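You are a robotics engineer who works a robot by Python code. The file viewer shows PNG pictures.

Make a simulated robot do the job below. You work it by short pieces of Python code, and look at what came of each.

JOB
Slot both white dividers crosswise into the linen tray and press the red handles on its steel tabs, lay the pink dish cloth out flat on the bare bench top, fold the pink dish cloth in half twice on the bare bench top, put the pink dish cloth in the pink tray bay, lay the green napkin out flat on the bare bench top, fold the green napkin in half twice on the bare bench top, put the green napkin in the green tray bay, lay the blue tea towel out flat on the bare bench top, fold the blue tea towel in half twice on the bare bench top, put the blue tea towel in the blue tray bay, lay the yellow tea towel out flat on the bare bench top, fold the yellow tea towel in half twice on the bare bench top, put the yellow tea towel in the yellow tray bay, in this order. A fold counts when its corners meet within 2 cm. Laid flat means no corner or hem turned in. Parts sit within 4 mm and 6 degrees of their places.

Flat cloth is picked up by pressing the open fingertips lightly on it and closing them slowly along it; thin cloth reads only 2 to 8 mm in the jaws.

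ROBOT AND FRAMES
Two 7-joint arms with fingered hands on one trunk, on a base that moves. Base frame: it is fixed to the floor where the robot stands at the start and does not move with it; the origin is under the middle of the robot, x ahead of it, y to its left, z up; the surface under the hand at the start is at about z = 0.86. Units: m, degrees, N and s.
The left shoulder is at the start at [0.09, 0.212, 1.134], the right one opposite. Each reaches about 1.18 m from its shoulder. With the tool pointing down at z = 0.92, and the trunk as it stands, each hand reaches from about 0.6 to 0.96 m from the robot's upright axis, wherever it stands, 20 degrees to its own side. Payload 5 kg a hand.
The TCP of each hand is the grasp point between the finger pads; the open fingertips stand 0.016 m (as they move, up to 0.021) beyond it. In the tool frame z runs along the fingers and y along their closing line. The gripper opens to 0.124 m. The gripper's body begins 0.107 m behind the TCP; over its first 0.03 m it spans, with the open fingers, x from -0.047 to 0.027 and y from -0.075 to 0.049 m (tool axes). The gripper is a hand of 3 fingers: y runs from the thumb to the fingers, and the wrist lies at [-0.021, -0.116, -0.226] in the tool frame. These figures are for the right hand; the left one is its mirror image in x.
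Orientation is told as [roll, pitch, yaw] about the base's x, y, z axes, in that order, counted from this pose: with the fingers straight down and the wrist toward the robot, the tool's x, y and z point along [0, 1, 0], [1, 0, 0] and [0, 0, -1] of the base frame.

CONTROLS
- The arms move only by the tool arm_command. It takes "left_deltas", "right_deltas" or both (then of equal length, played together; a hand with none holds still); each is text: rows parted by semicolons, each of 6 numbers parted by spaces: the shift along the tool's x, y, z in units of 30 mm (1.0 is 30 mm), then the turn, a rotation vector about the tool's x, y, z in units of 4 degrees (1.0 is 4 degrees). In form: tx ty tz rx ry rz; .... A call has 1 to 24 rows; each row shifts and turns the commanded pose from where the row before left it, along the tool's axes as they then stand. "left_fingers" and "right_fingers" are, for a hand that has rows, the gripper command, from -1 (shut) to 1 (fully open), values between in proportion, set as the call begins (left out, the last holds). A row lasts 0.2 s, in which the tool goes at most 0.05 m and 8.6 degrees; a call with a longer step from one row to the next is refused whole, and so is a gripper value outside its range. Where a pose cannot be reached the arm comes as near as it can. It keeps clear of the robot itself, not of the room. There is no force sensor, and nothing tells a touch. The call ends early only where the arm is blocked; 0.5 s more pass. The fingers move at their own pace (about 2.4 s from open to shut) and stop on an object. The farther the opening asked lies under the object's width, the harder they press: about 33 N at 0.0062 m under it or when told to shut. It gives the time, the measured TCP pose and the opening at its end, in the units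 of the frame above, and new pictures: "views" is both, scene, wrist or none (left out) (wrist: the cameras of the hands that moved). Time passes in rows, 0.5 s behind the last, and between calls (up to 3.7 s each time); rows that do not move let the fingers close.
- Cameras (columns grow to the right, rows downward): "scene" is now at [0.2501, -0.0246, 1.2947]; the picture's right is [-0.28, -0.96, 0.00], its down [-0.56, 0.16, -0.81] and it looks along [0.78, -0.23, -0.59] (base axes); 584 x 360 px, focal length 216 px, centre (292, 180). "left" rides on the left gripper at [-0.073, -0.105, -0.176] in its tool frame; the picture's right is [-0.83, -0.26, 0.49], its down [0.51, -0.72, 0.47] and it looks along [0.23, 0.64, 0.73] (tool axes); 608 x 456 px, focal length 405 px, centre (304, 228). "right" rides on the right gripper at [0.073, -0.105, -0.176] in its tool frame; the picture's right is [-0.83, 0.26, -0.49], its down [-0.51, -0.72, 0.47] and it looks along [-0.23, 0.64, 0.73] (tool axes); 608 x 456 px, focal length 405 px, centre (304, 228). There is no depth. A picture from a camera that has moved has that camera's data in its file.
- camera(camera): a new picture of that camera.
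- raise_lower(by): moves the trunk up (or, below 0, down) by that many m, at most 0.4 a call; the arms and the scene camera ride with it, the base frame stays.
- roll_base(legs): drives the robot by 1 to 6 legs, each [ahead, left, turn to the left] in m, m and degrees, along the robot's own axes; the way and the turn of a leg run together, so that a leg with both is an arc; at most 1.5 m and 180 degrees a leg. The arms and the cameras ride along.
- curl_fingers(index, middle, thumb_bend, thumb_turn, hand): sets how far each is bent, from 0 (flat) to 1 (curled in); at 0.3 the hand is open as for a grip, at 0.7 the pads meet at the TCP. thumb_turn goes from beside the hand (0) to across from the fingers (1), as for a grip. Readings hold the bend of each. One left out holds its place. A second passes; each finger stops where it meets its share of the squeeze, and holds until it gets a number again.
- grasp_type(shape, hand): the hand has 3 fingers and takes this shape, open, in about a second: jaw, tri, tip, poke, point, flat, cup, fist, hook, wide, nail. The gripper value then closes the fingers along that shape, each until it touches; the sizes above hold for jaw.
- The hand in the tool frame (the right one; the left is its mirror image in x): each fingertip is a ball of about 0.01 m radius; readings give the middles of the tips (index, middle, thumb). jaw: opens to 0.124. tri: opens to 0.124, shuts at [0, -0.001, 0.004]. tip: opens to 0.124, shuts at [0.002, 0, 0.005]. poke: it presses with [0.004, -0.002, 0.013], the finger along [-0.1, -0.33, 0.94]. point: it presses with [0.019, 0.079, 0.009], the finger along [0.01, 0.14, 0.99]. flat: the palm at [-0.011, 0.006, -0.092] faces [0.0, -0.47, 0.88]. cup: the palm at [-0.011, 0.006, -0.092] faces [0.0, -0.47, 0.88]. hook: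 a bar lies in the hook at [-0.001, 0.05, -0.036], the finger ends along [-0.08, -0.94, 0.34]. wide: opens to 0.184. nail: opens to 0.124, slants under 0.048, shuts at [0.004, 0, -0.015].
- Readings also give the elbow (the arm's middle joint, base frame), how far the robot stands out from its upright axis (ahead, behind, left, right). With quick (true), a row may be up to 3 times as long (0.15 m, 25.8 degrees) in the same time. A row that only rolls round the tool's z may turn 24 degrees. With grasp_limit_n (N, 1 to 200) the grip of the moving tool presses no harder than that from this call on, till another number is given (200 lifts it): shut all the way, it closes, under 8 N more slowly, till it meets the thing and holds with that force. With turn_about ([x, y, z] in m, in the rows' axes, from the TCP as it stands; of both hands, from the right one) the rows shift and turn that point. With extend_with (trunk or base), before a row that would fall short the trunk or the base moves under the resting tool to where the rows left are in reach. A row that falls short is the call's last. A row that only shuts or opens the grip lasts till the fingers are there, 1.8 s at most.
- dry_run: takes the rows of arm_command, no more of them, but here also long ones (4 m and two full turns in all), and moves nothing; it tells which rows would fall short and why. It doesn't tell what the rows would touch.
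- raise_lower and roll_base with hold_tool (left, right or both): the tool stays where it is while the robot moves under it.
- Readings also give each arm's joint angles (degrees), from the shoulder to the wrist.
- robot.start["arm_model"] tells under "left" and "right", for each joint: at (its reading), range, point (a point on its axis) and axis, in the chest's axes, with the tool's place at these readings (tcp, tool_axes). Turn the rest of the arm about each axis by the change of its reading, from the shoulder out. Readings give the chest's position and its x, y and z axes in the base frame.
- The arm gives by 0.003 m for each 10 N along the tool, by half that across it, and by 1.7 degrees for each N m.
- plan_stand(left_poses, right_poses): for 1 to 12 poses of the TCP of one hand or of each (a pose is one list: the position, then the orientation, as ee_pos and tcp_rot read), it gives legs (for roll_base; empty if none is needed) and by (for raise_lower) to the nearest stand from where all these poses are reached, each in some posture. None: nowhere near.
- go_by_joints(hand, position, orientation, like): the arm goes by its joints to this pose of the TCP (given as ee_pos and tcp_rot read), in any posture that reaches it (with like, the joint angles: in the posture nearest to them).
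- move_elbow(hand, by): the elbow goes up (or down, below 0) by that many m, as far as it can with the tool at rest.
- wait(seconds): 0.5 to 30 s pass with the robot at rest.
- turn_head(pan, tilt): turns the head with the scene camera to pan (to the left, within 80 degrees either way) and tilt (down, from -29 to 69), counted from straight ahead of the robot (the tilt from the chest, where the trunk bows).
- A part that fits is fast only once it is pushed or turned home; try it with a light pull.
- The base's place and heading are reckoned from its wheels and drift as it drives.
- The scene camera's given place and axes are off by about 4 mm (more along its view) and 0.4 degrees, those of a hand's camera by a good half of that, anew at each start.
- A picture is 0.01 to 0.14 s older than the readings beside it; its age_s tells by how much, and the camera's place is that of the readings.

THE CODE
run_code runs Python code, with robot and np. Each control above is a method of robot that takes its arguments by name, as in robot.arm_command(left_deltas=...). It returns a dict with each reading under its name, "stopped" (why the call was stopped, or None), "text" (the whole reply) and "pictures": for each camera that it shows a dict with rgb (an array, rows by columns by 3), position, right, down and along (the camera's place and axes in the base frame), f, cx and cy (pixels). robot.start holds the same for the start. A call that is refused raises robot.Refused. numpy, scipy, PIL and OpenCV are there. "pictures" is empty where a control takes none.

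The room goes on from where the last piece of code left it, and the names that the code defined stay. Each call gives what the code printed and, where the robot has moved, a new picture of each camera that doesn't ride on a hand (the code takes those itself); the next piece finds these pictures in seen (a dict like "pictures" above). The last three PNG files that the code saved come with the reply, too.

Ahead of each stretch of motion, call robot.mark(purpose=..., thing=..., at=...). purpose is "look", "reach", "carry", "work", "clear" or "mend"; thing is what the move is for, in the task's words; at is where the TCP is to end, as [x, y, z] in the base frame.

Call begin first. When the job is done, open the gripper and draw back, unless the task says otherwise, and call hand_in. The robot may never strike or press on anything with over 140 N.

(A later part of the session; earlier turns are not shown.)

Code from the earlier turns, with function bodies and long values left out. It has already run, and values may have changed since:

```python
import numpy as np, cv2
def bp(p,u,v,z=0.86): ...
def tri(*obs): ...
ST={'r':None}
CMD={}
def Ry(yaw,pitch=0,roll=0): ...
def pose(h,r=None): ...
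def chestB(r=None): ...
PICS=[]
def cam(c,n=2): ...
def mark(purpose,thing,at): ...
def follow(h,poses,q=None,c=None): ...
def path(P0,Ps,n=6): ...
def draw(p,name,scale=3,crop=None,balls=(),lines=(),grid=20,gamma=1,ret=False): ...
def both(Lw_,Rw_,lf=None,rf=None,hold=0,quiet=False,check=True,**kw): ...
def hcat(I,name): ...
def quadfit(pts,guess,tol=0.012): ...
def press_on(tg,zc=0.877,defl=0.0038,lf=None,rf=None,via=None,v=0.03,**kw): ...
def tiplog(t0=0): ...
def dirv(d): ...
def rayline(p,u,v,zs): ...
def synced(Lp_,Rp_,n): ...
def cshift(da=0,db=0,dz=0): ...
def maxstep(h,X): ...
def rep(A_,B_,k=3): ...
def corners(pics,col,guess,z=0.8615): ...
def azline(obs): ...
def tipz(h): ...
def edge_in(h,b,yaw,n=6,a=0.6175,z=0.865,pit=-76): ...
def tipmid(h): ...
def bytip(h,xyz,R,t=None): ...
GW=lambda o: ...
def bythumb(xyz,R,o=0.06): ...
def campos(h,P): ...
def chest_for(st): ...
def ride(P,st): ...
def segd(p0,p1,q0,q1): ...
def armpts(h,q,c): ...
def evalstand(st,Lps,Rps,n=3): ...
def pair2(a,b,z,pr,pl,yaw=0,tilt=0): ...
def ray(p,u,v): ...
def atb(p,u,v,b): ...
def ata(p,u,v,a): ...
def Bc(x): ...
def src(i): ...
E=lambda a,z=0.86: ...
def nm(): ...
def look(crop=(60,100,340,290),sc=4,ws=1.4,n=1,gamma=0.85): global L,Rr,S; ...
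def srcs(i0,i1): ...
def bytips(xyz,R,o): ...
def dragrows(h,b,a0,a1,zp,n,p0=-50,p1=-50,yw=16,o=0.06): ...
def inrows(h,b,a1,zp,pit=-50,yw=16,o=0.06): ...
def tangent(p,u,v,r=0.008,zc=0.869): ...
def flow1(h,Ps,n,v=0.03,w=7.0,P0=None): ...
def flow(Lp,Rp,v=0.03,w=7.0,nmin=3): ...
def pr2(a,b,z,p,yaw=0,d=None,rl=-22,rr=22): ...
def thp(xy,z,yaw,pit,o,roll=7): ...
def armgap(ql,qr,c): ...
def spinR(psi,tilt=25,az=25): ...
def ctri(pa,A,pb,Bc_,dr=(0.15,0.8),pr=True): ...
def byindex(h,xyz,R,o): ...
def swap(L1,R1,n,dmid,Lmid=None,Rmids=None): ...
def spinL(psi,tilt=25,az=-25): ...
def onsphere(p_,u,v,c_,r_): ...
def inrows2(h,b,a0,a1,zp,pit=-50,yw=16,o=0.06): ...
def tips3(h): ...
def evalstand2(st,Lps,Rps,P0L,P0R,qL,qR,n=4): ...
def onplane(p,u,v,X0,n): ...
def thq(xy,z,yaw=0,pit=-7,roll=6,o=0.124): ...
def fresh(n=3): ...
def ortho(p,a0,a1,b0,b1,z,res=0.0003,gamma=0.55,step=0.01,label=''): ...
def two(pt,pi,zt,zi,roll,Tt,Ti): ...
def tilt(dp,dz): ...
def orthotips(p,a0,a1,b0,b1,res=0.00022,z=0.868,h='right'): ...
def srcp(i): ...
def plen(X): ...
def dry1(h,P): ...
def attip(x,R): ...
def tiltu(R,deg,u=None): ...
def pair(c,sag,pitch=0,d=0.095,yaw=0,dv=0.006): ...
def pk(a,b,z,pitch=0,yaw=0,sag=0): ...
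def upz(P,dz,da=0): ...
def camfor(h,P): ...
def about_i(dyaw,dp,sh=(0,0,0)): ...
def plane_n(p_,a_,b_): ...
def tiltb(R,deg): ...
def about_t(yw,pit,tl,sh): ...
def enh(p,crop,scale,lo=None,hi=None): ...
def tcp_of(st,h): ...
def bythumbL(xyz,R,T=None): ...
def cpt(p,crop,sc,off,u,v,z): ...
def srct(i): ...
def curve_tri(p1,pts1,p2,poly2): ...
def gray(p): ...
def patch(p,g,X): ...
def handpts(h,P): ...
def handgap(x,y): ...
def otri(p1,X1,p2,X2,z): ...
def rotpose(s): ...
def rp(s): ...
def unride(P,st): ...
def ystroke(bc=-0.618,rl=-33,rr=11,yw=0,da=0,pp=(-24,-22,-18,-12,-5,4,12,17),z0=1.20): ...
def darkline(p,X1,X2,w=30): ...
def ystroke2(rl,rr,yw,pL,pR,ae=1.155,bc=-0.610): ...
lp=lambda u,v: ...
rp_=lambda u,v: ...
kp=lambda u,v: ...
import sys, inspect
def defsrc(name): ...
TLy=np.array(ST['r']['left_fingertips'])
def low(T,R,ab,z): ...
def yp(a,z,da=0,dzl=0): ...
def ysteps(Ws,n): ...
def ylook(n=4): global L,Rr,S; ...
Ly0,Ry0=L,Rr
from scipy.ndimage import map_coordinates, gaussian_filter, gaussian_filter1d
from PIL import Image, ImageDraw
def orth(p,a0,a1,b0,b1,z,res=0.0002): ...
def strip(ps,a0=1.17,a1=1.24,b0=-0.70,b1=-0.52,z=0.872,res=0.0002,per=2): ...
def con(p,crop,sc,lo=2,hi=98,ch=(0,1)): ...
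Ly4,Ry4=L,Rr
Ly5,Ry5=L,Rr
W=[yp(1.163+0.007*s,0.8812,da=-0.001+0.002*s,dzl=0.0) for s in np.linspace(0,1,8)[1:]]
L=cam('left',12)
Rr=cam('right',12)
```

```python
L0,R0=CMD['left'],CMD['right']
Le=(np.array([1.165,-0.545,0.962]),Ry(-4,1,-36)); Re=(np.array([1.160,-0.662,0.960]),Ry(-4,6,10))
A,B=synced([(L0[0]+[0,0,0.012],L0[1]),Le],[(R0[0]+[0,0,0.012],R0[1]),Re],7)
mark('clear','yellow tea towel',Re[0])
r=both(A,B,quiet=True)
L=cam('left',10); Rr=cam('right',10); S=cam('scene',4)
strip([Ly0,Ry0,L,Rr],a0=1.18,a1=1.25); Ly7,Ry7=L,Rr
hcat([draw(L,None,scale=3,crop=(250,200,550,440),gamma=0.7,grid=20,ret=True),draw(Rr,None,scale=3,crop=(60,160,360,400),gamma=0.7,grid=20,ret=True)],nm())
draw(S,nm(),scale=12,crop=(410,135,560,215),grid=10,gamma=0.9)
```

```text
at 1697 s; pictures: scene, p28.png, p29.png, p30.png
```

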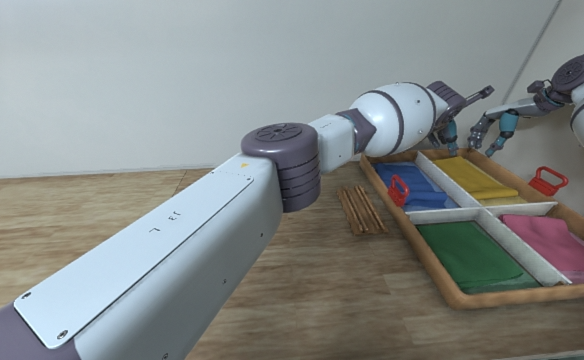

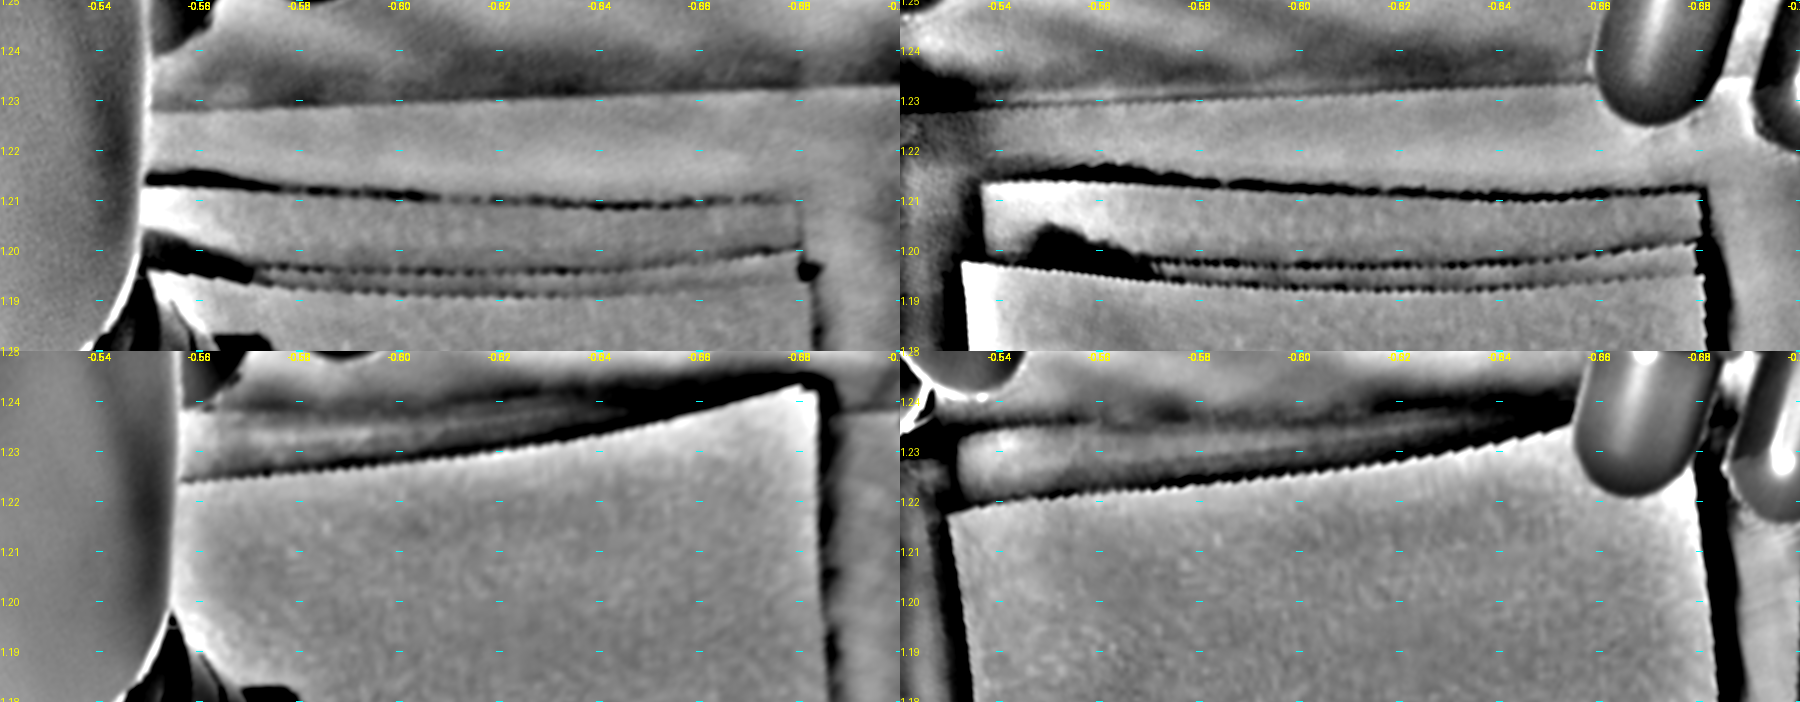

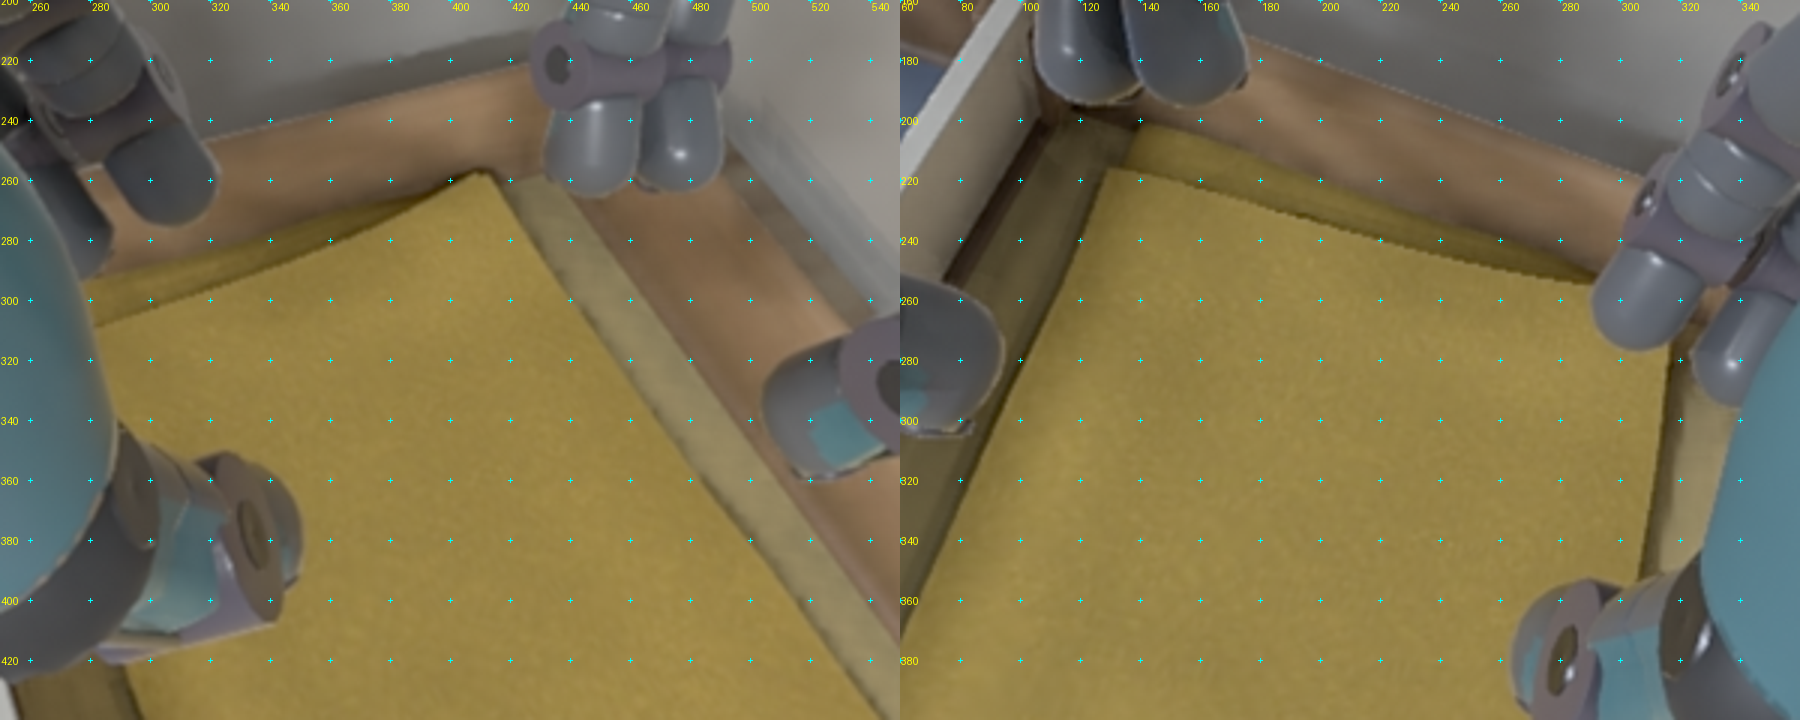

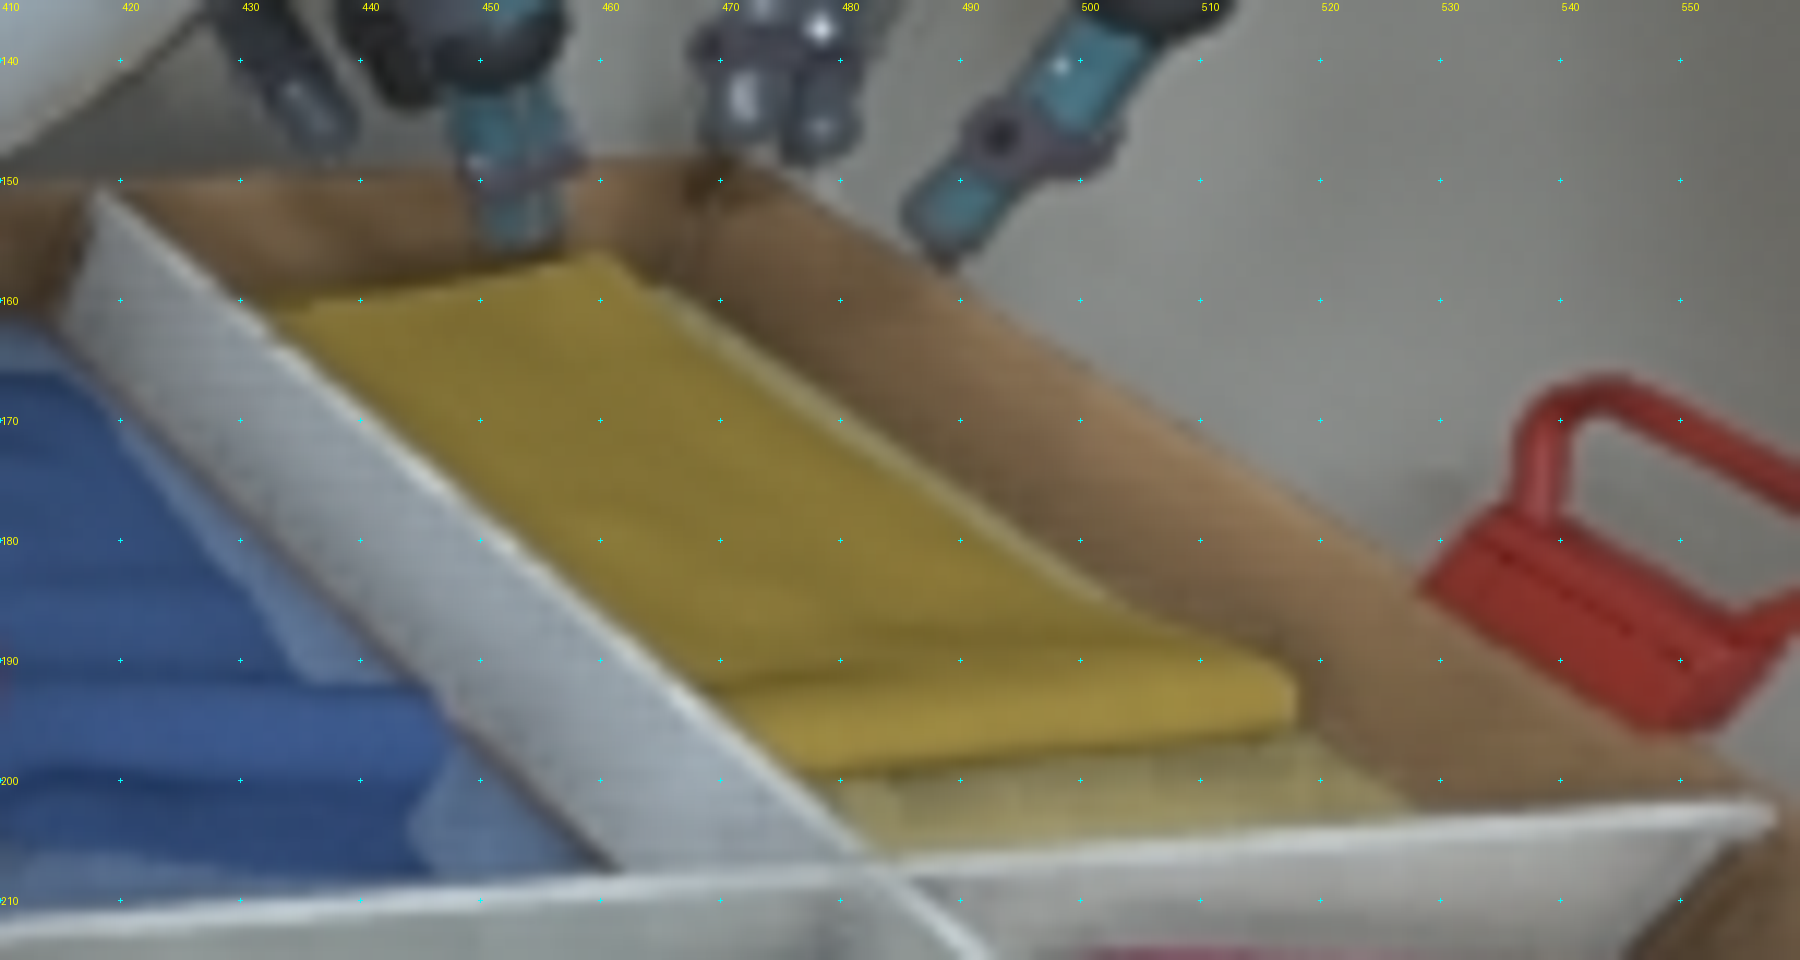

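```python
L=cam('left',20); Rr=cam('right',20); S=cam('scene',16)
hcat([con(L,(375,240,435,290),15,3,97),con(Rr,(115,190,175,240),15,3,97)],nm())
hcat([enh(L,(375,240,435,290),15),enh(S,(445,145,475,170),30)],nm())
# tray check against the picture before the stroke
def pic(i):
    p=PICS[i]; return p if isinstance(p,dict) else [x for x in p if isinstance(x,dict)][0]
sc=[i for i in range(len(PICS)) if pic(i)['rgb'].shape[1]==584][-14:]
import cv2
def shift(p,q,a0,a1,b0,b1,z):
    A_=orth(p,a0,a1,b0,b1,z,0.001)[0].mean(2).astype(np.float32); B_=orth(q,a0,a1,b0,b1,z,0.001)[0].mean(2).astype(np.float32)
    A_-=gaussian_filter(A_,10); B_-=gaussian_filter(B_,10); m=15
    r_=cv2.matchTemplate(B_,A_[m:-m,m:-m],cv2.TM_CCOEFF_NORMED); y,x=np.unravel_index(r_.argmax(),r_.shape); return (m-y,m-x,round(float(r_.max()),2))
for i in sc:
    print(i,np.round(pic(i)['position'],3),'tray cross',shift(pic(i),S,0.87,0.99,-0.62,-0.42,0.91),'near corner',shift(pic(i),S,0.64,0.78,-0.42,-0.27,0.91),'rack',shift(pic(i),S,0.86,1.0,-0.27,-0.15,0.87),'bench',shift(pic(i),S,0.66,0.86,-0.22,-0.1,0.86))
```

```text
1217 [0.235 0.432 1.296] tray cross (np.int64(2), np.int64(11), 0.42) near corner (np.int64(15), np.int64(13), 0.12) rack (np.int64(-15), np.int64(10), 0.15) bench (np.int64(-3), np.int64(13), 0.86)
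1220 [0.235 0.432 1.296] tray cross (np.int64(2), np.int64(10), 0.43) near corner (np.int64(15), np.int64(13), 0.13) rack (np.int64(-15), np.int64(9), 0.16) bench (np.int64(-3), np.int64(13), 0.86)
1221 [0.236 0.432 1.296] tray cross (np.int64(2), np.int64(10), 0.42) near corner (np.int64(15), np.int64(13), 0.14) rack (np.int64(-15), np.int64(10), 0.18) bench (np.int64(-3), np.int64(13), 0.86)
1225 [0.235 0.432 1.295] tray cross (np.int64(2), np.int64(11), 0.41) near corner (np.int64(15), np.int64(13), 0.14) rack (np.int64(-15), np.int64(10), 0.17) bench (np.int64(-3), np.int64(13), 0.86)
1228 [0.234 0.432 1.297] tray cross (np.int64(0), np.int64(12), 0.41) near corner (np.int64(15), np.int64(13), 0.18) rack (np.int64(-13), np.int64(2), 0.17) bench (np.int64(-3), np.int64(13), 0.86)
1235 [0.235 0.432 1.297] tray cross (np.int64(1), np.int64(11), 0.28) near corner (np.int64(15), np.int64(13), 0.17) rack (np.int64(2), np.int64(11), 0.08) bench (np.int64(-3), np.int64(12), 0.69)
1240 [ 0.548 -0.011  1.297] tray cross (np.int64(3), np.int64(0), 0.87) near corner (np.int64(3), np.int64(0), 0.91) rack (np.int64(0), np.int64(0), 0.95) bench (np.int64(0), np.int64(0), 0.99)
1243 [ 0.547 -0.011  1.298] tray cross (np.int64(3), np.int64(0), 0.9) near corner (np.int64(3), np.int64(0), 0.93) rack (np.int64(0), np.int64(0), 0.95) bench (np.int64(0), np.int64(0), 0.99)
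1246 [ 0.548 -0.011  1.297] tray cross (np.int64(3), np.int64(0), 0.84) near corner (np.int64(3), np.int64(-1), 0.92) rack (np.int64(0), np.int64(0), 0.95) bench (np.int64(0), np.int64(0), 0.99)
1249 [ 0.548 -0.011  1.297] tray cross (np.int64(3), np.int64(0), 0.84) near corner (np.int64(3), np.int64(-1), 0.92) rack (np.int64(0), np.int64(0), 0.95) bench (np.int64(0), np.int64(0), 0.98)
1252 [ 0.548 -0.011  1.297] tray cross (np.int64(3), np.int64(0), 0.8) near corner (np.int64(3), np.int64(0), 0.93) rack (np.int64(0), np.int64(0), 0.93) bench (np.int64(0), np.int64(0), 0.98)
1259 [ 0.548 -0.011  1.297] tray cross (np.int64(3), np.int64(0), 0.8) near corner (np.int64(3), np.int64(0), 0.93) rack (np.int64(0), np.int64(0), 0.93) bench (np.int64(0), np.int64(0), 0.99)
1272 [ 0.548 -0.011  1.298] tray cross (np.int64(0), np.int64(0), 1.0) near corner (np.int64(0), np.int64(0), 1.0) rack (np.int64(0), np.int64(0), 1.0) bench (np.int64(0), np.int64(0), 1.0)
1275 [ 0.548 -0.011  1.298] tray cross (np.int64(0), np.int64(0), 1.0) near corner (np.int64(0), np.int64(0), 1.0) rack (np.int64(0), np.int64(0), 1.0) bench (np.int64(0), np.int64(0), 1.0)
at 1697 s; pictures: p31.png, p32.png
```

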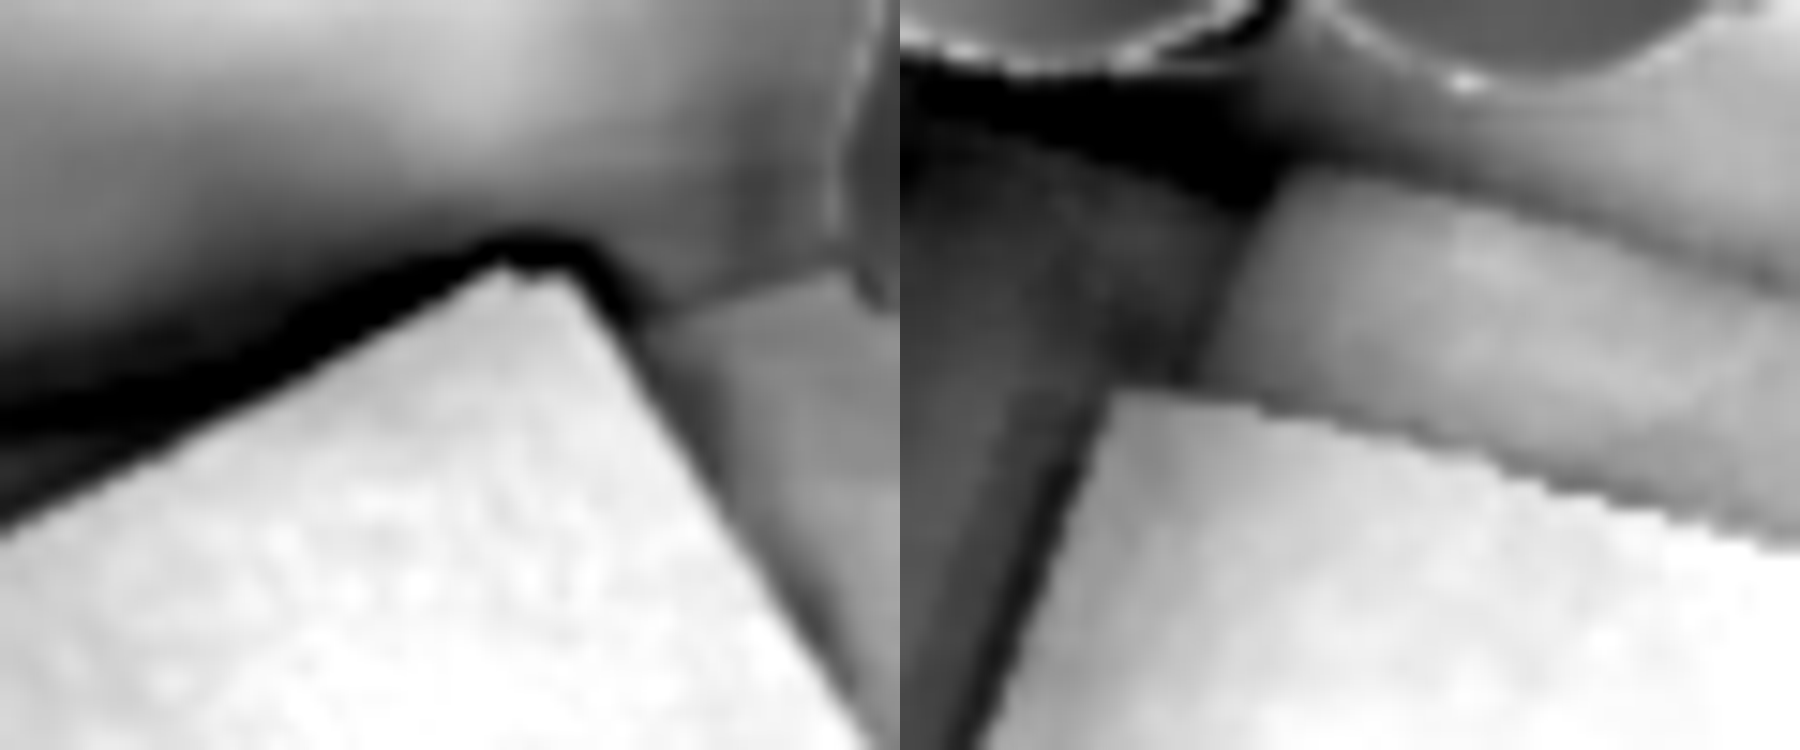

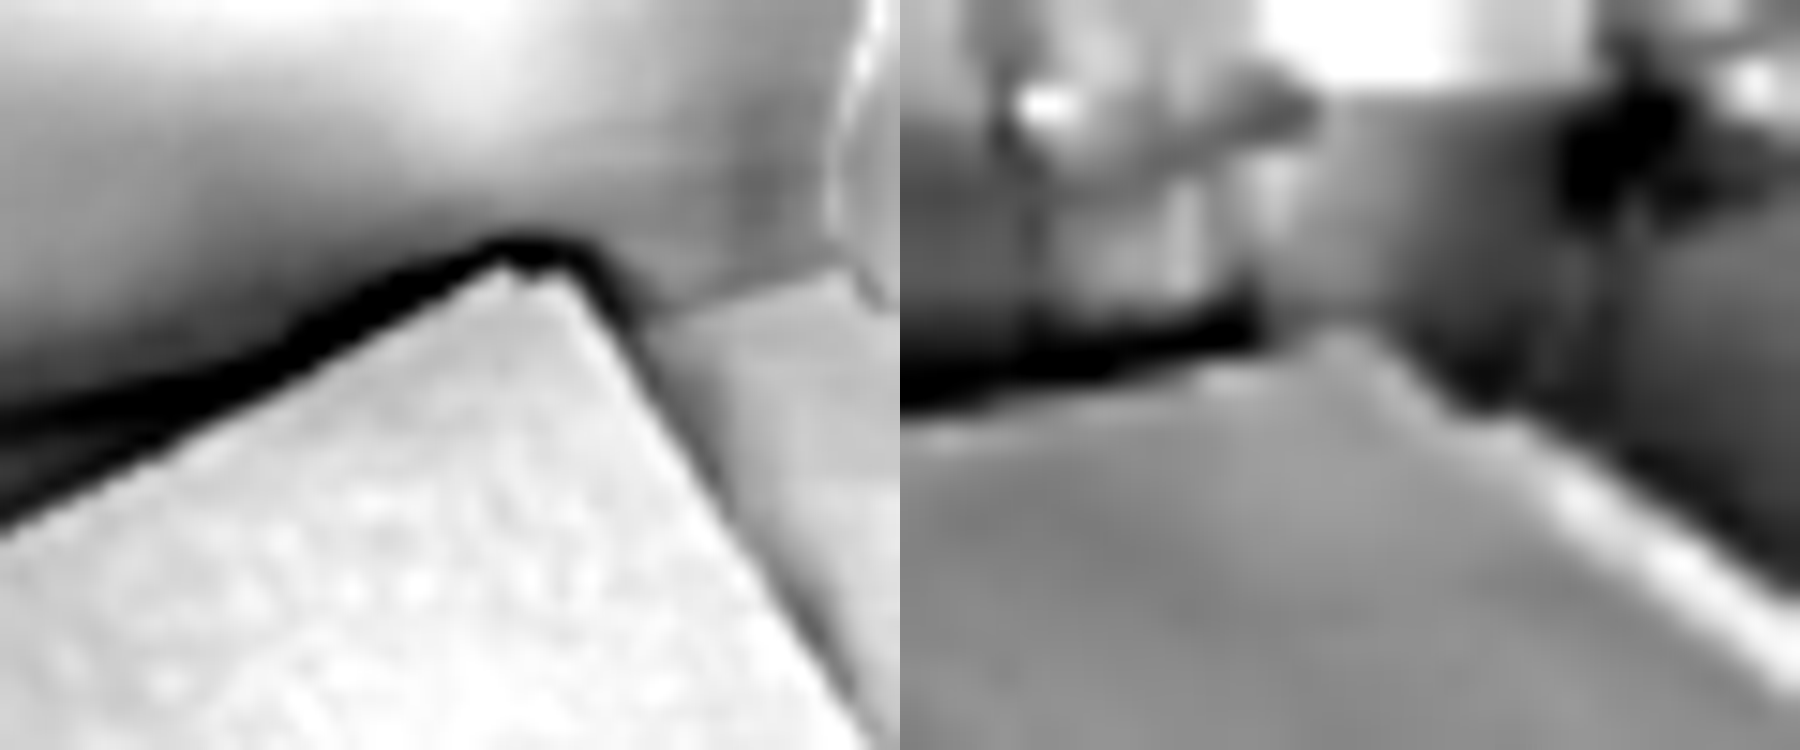

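```python
print(defsrc('curve_tri'))
for px in ((408.3,257.3),(412.3,258)):
    X,e=tri((L,*px),(S,459.7,155.7)); print(np.round(X,4),np.round(e,1).tolist())
ims=[]
for z in (0.872,0.880,0.888):
    row=[]
    for p in (L,Rr):
        im,aa,bb=orth(p,1.15,1.25,-0.71,-0.66,z,0.00016); row.append(Image.fromarray(np.clip((im/255)**0.8*330,0,255).astype(np.uint8)))
    for I in row:
        D=ImageDraw.Draw(I)
        for a in np.arange(1.16,1.25,0.01):
            y=(1.25-a)/0.00016; D.text((0,y-5),'%.2f'%a,fill=(255,255,255))
            for b in (-0.67,-0.68,-0.69,-0.70): x=(-0.66-b)/0.00016; D.line([(x,y-3),(x,y+3)],fill=(0,255,255))
    ims+=row
hcat(ims,nm())
```

```text
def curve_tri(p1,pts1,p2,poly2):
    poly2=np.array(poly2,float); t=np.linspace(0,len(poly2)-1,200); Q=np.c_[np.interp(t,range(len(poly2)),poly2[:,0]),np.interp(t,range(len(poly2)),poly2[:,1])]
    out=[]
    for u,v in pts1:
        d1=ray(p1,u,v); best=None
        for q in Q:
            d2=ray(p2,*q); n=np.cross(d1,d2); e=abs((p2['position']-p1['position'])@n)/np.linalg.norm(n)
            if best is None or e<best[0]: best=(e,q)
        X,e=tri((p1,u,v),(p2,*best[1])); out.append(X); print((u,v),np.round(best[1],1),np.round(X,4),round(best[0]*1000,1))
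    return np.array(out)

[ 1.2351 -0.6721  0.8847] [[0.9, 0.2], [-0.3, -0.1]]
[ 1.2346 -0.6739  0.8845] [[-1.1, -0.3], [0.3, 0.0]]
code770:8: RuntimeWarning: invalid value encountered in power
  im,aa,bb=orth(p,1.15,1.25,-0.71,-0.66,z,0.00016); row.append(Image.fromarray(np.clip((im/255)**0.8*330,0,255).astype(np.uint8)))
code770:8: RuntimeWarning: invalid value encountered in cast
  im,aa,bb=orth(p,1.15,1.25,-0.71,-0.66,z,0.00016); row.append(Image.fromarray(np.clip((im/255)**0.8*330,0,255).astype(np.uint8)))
at 1697 s; pictures: p33.png
```

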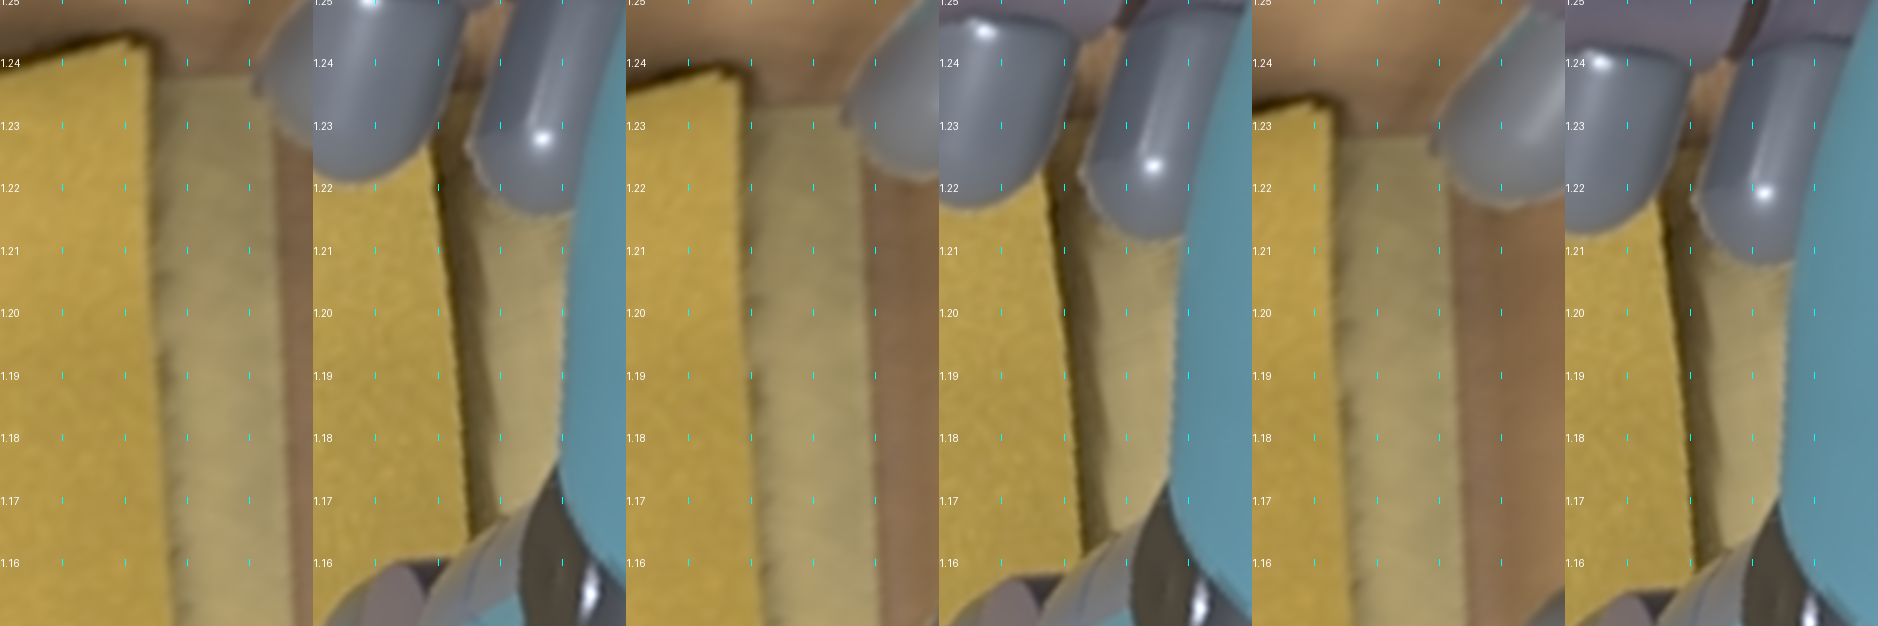

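```python
print('loop',[np.round(bp(S,u,v,z),4).tolist() for u,v,z in ((478,199.3,0.868),(517.5,196,0.868),(470,192.3,0.886),(500,190,0.886),(517,192,0.884))])
print('divider',[np.round(bp(S,u,v,0.91),4).tolist() for u,v in ((418.5,151.5),(450,179.5),(470,195.5),(483,207.3),(540,203))])
for rl in (-15,-22,-28):
    for pt in (-3,-8):
        R_=Ry(-2,pt,rl); P=bythumbL((0.975,-0.553,0.887),R_,TLy); P2=bythumbL((1.01,-0.553,0.886),R_,TLy)
        FL=follow('left',path(CMD['left'],[P,P2],5))
        print(rl,pt,round(float(max(x[1] for x in FL)),4),np.round(FL[4][0]).astype(int).tolist(),np.round(FL[-1][0]).astype(int).tolist(),np.round(P2[0]+TLy@R_.T,4).tolist(),round(handgap(P2,CMD['right']),3),round(armgap(FL[-1][0],np.array(ST['r']['right_joint angles']),chestB()),3))
```

```text
loop [[1.0088, -0.5809, 0.868], [1.0169, -0.7098, 0.868], [1.0209, -0.5566, 0.886], [1.0265, -0.6531, 0.886], [1.017, -0.6984, 0.884]]
divider [[1.2314, -0.5034, 0.91], [1.0553, -0.5078, 0.91], [0.98, -0.5151, 0.91], [0.9331, -0.5152, 0.91], [0.9409, -0.6748, 0.91]]
-15 -3 0.0001 [124, -19, -95, 61, 51, -71, 98] [123, -20, -95, 55, 52, -68, 93] [[1.076, -0.5645, 0.892], [1.0769, -0.5407, 0.8856], [1.01, -0.553, 0.886]] 0.173 0.169
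-15 -8 0.0001 [124, -19, -97, 64, 47, -72, 102] [124, -19, -97, 58, 48, -69, 98] [[1.0752, -0.5644, 0.8978], [1.0767, -0.5407, 0.8914], [1.01, -0.553, 0.886]] 0.172 0.168
-22 -3 0.0001 [122, -15, -94, 66, 48, -67, 104] [122, -16, -94, 60, 49, -64, 99] [[1.076, -0.5641, 0.8931], [1.077, -0.5413, 0.8838], [1.01, -0.553, 0.886]] 0.173 0.169
-22 -8 0.0001 [123, -15, -96, 69, 43, -68, 107] [122, -16, -96, 63, 44, -64, 104] [[1.0751, -0.564, 0.8989], [1.0769, -0.5413, 0.8896], [1.01, -0.553, 0.886]] 0.173 0.168
-28 -3 0.0001 [120, -12, -93, 70, 44, -64, 109] [120, -13, -93, 64, 46, -60, 104] [[1.0759, -0.5636, 0.894], [1.077, -0.542, 0.8824], [1.01, -0.553, 0.886]] 0.174 0.169
-28 -8 0.0001 [121, -12, -95, 72, 39, -64, 112] [121, -13, -95, 67, 40, -61, 108] [[1.075, -0.5636, 0.8998], [1.0771, -0.542, 0.8882], [1.01, -0.553, 0.886]] 0.173 0.169
at 1697 s; pictures: none, as the robot has not moved
```

```python
print(sys._getframe().f_code.co_filename, np.round(CMD['left'][0],4), np.round(pose('left')[0],4), ST['r']['clock'])
RK=Ry(-2,-4.5,-24)
Ws=[bythumbL((1.05,-0.548,0.952),Ry(-3,-2,-30),TLy),bythumbL((0.995,-0.553,0.925),RK,TLy),bythumbL((0.984,-0.553,0.905),RK,TLy)]
A,_=flow(Ws,None,v=0.025)
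print(len(A),[np.round((P[0]+TLy@P[1].T)[:,2].min(),3) for P in A])
mark('mend','yellow tea towel',A[-1][0])
r=both(A,None,quiet=True)
print(np.round(tipz('left'),4).tolist())
L=cam('left',8); Rr=cam('right',8); S=cam('scene',6)
hcat([draw(L,None,scale=3,crop=(220,200,560,456),gamma=0.7,grid=20,ret=True),draw(Rr,None,scale=3,crop=(40,160,340,416),gamma=0.7,grid=20,ret=True)],nm())
draw(S,nm(),scale=12,crop=(410,135,560,215),grid=10,gamma=0.9)
```

```text
code772 [ 1.165 -0.545  0.962] [ 1.1676 -0.5459  0.9633] 1697.1
9 [np.float64(0.949), np.float64(0.949), np.float64(0.949), np.float64(0.948), np.float64(0.945), np.float64(0.938), np.float64(0.928), np.float64(0.915), np.float64(0.904)]
[[1.0495, -0.5664, 0.9135], [1.0517, -0.5432, 0.9029], [0.9835, -0.5549, 0.9051]]
at 1699 s; pictures: scene, p34.png, p35.png
```

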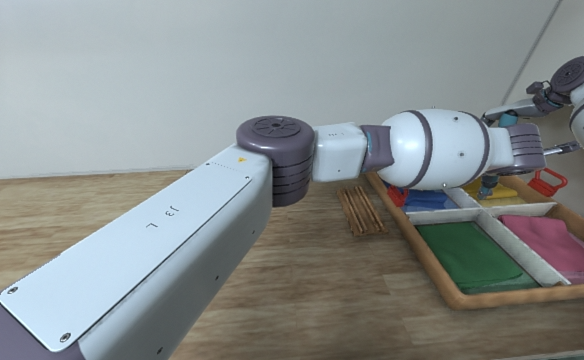

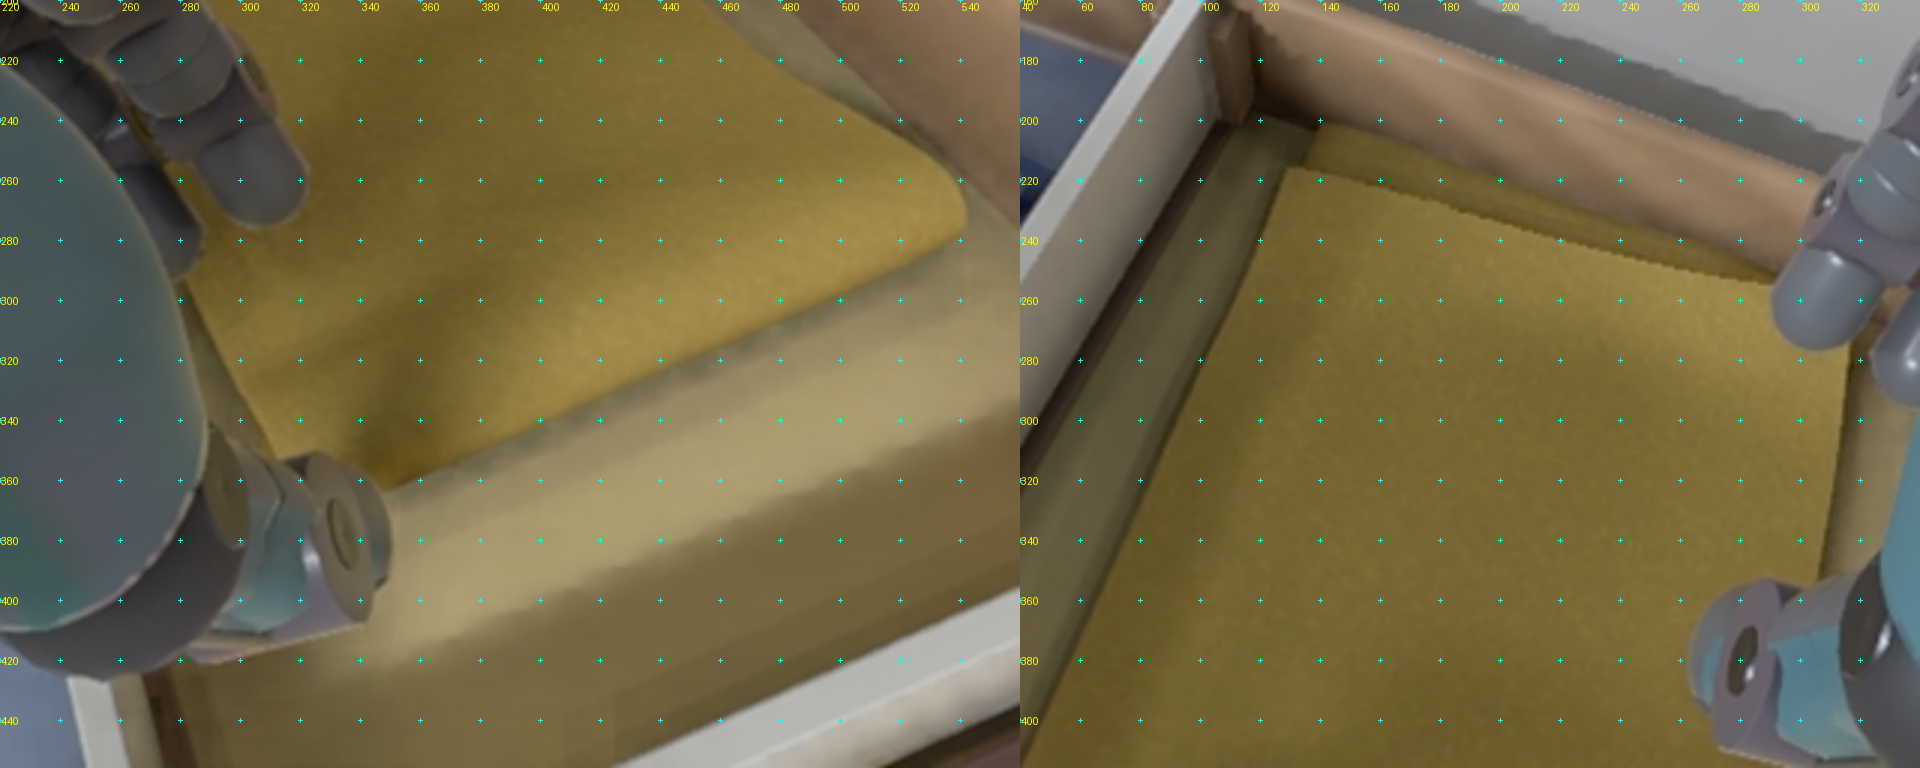

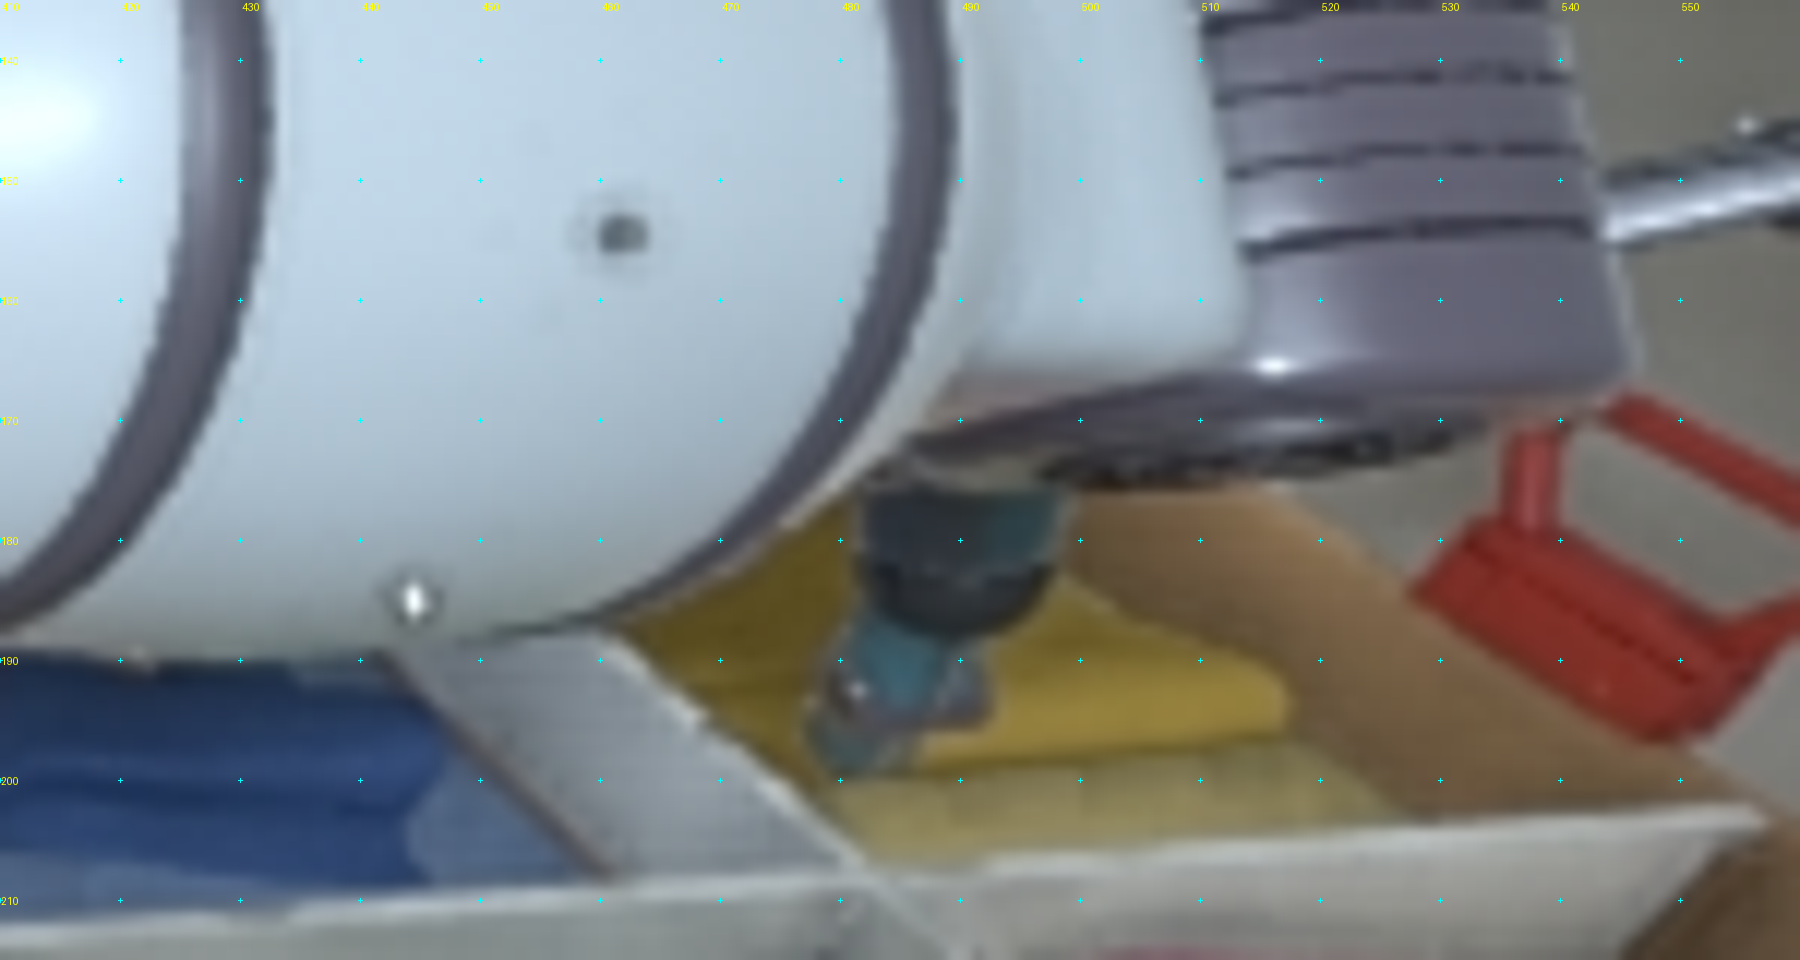

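```python
hcat([ortho(L,0.975,1.10,-0.72,-0.51,0.875,res=0.00016,step=0.01,gamma=0.8)],nm())
hcat([enh(L,(270,230,560,385),6)],nm())
print([np.round(bp(L,u,v,z),4).tolist() for u,v,z in ((349,363,0.872),(400,340,0.874),(470,310,0.876),(540,278,0.877),(311,352,0.875),(283,295,0.877))])
```

```text
[[1.0038, -0.5702, 0.872], [1.0058, -0.6025, 0.874], [1.008, -0.6482, 0.876], [1.0122, -0.6978, 0.877], [1.0162, -0.5517, 0.875], [1.0594, -0.5463, 0.877]]
at 1699 s; pictures: p36.png, p37.png
```

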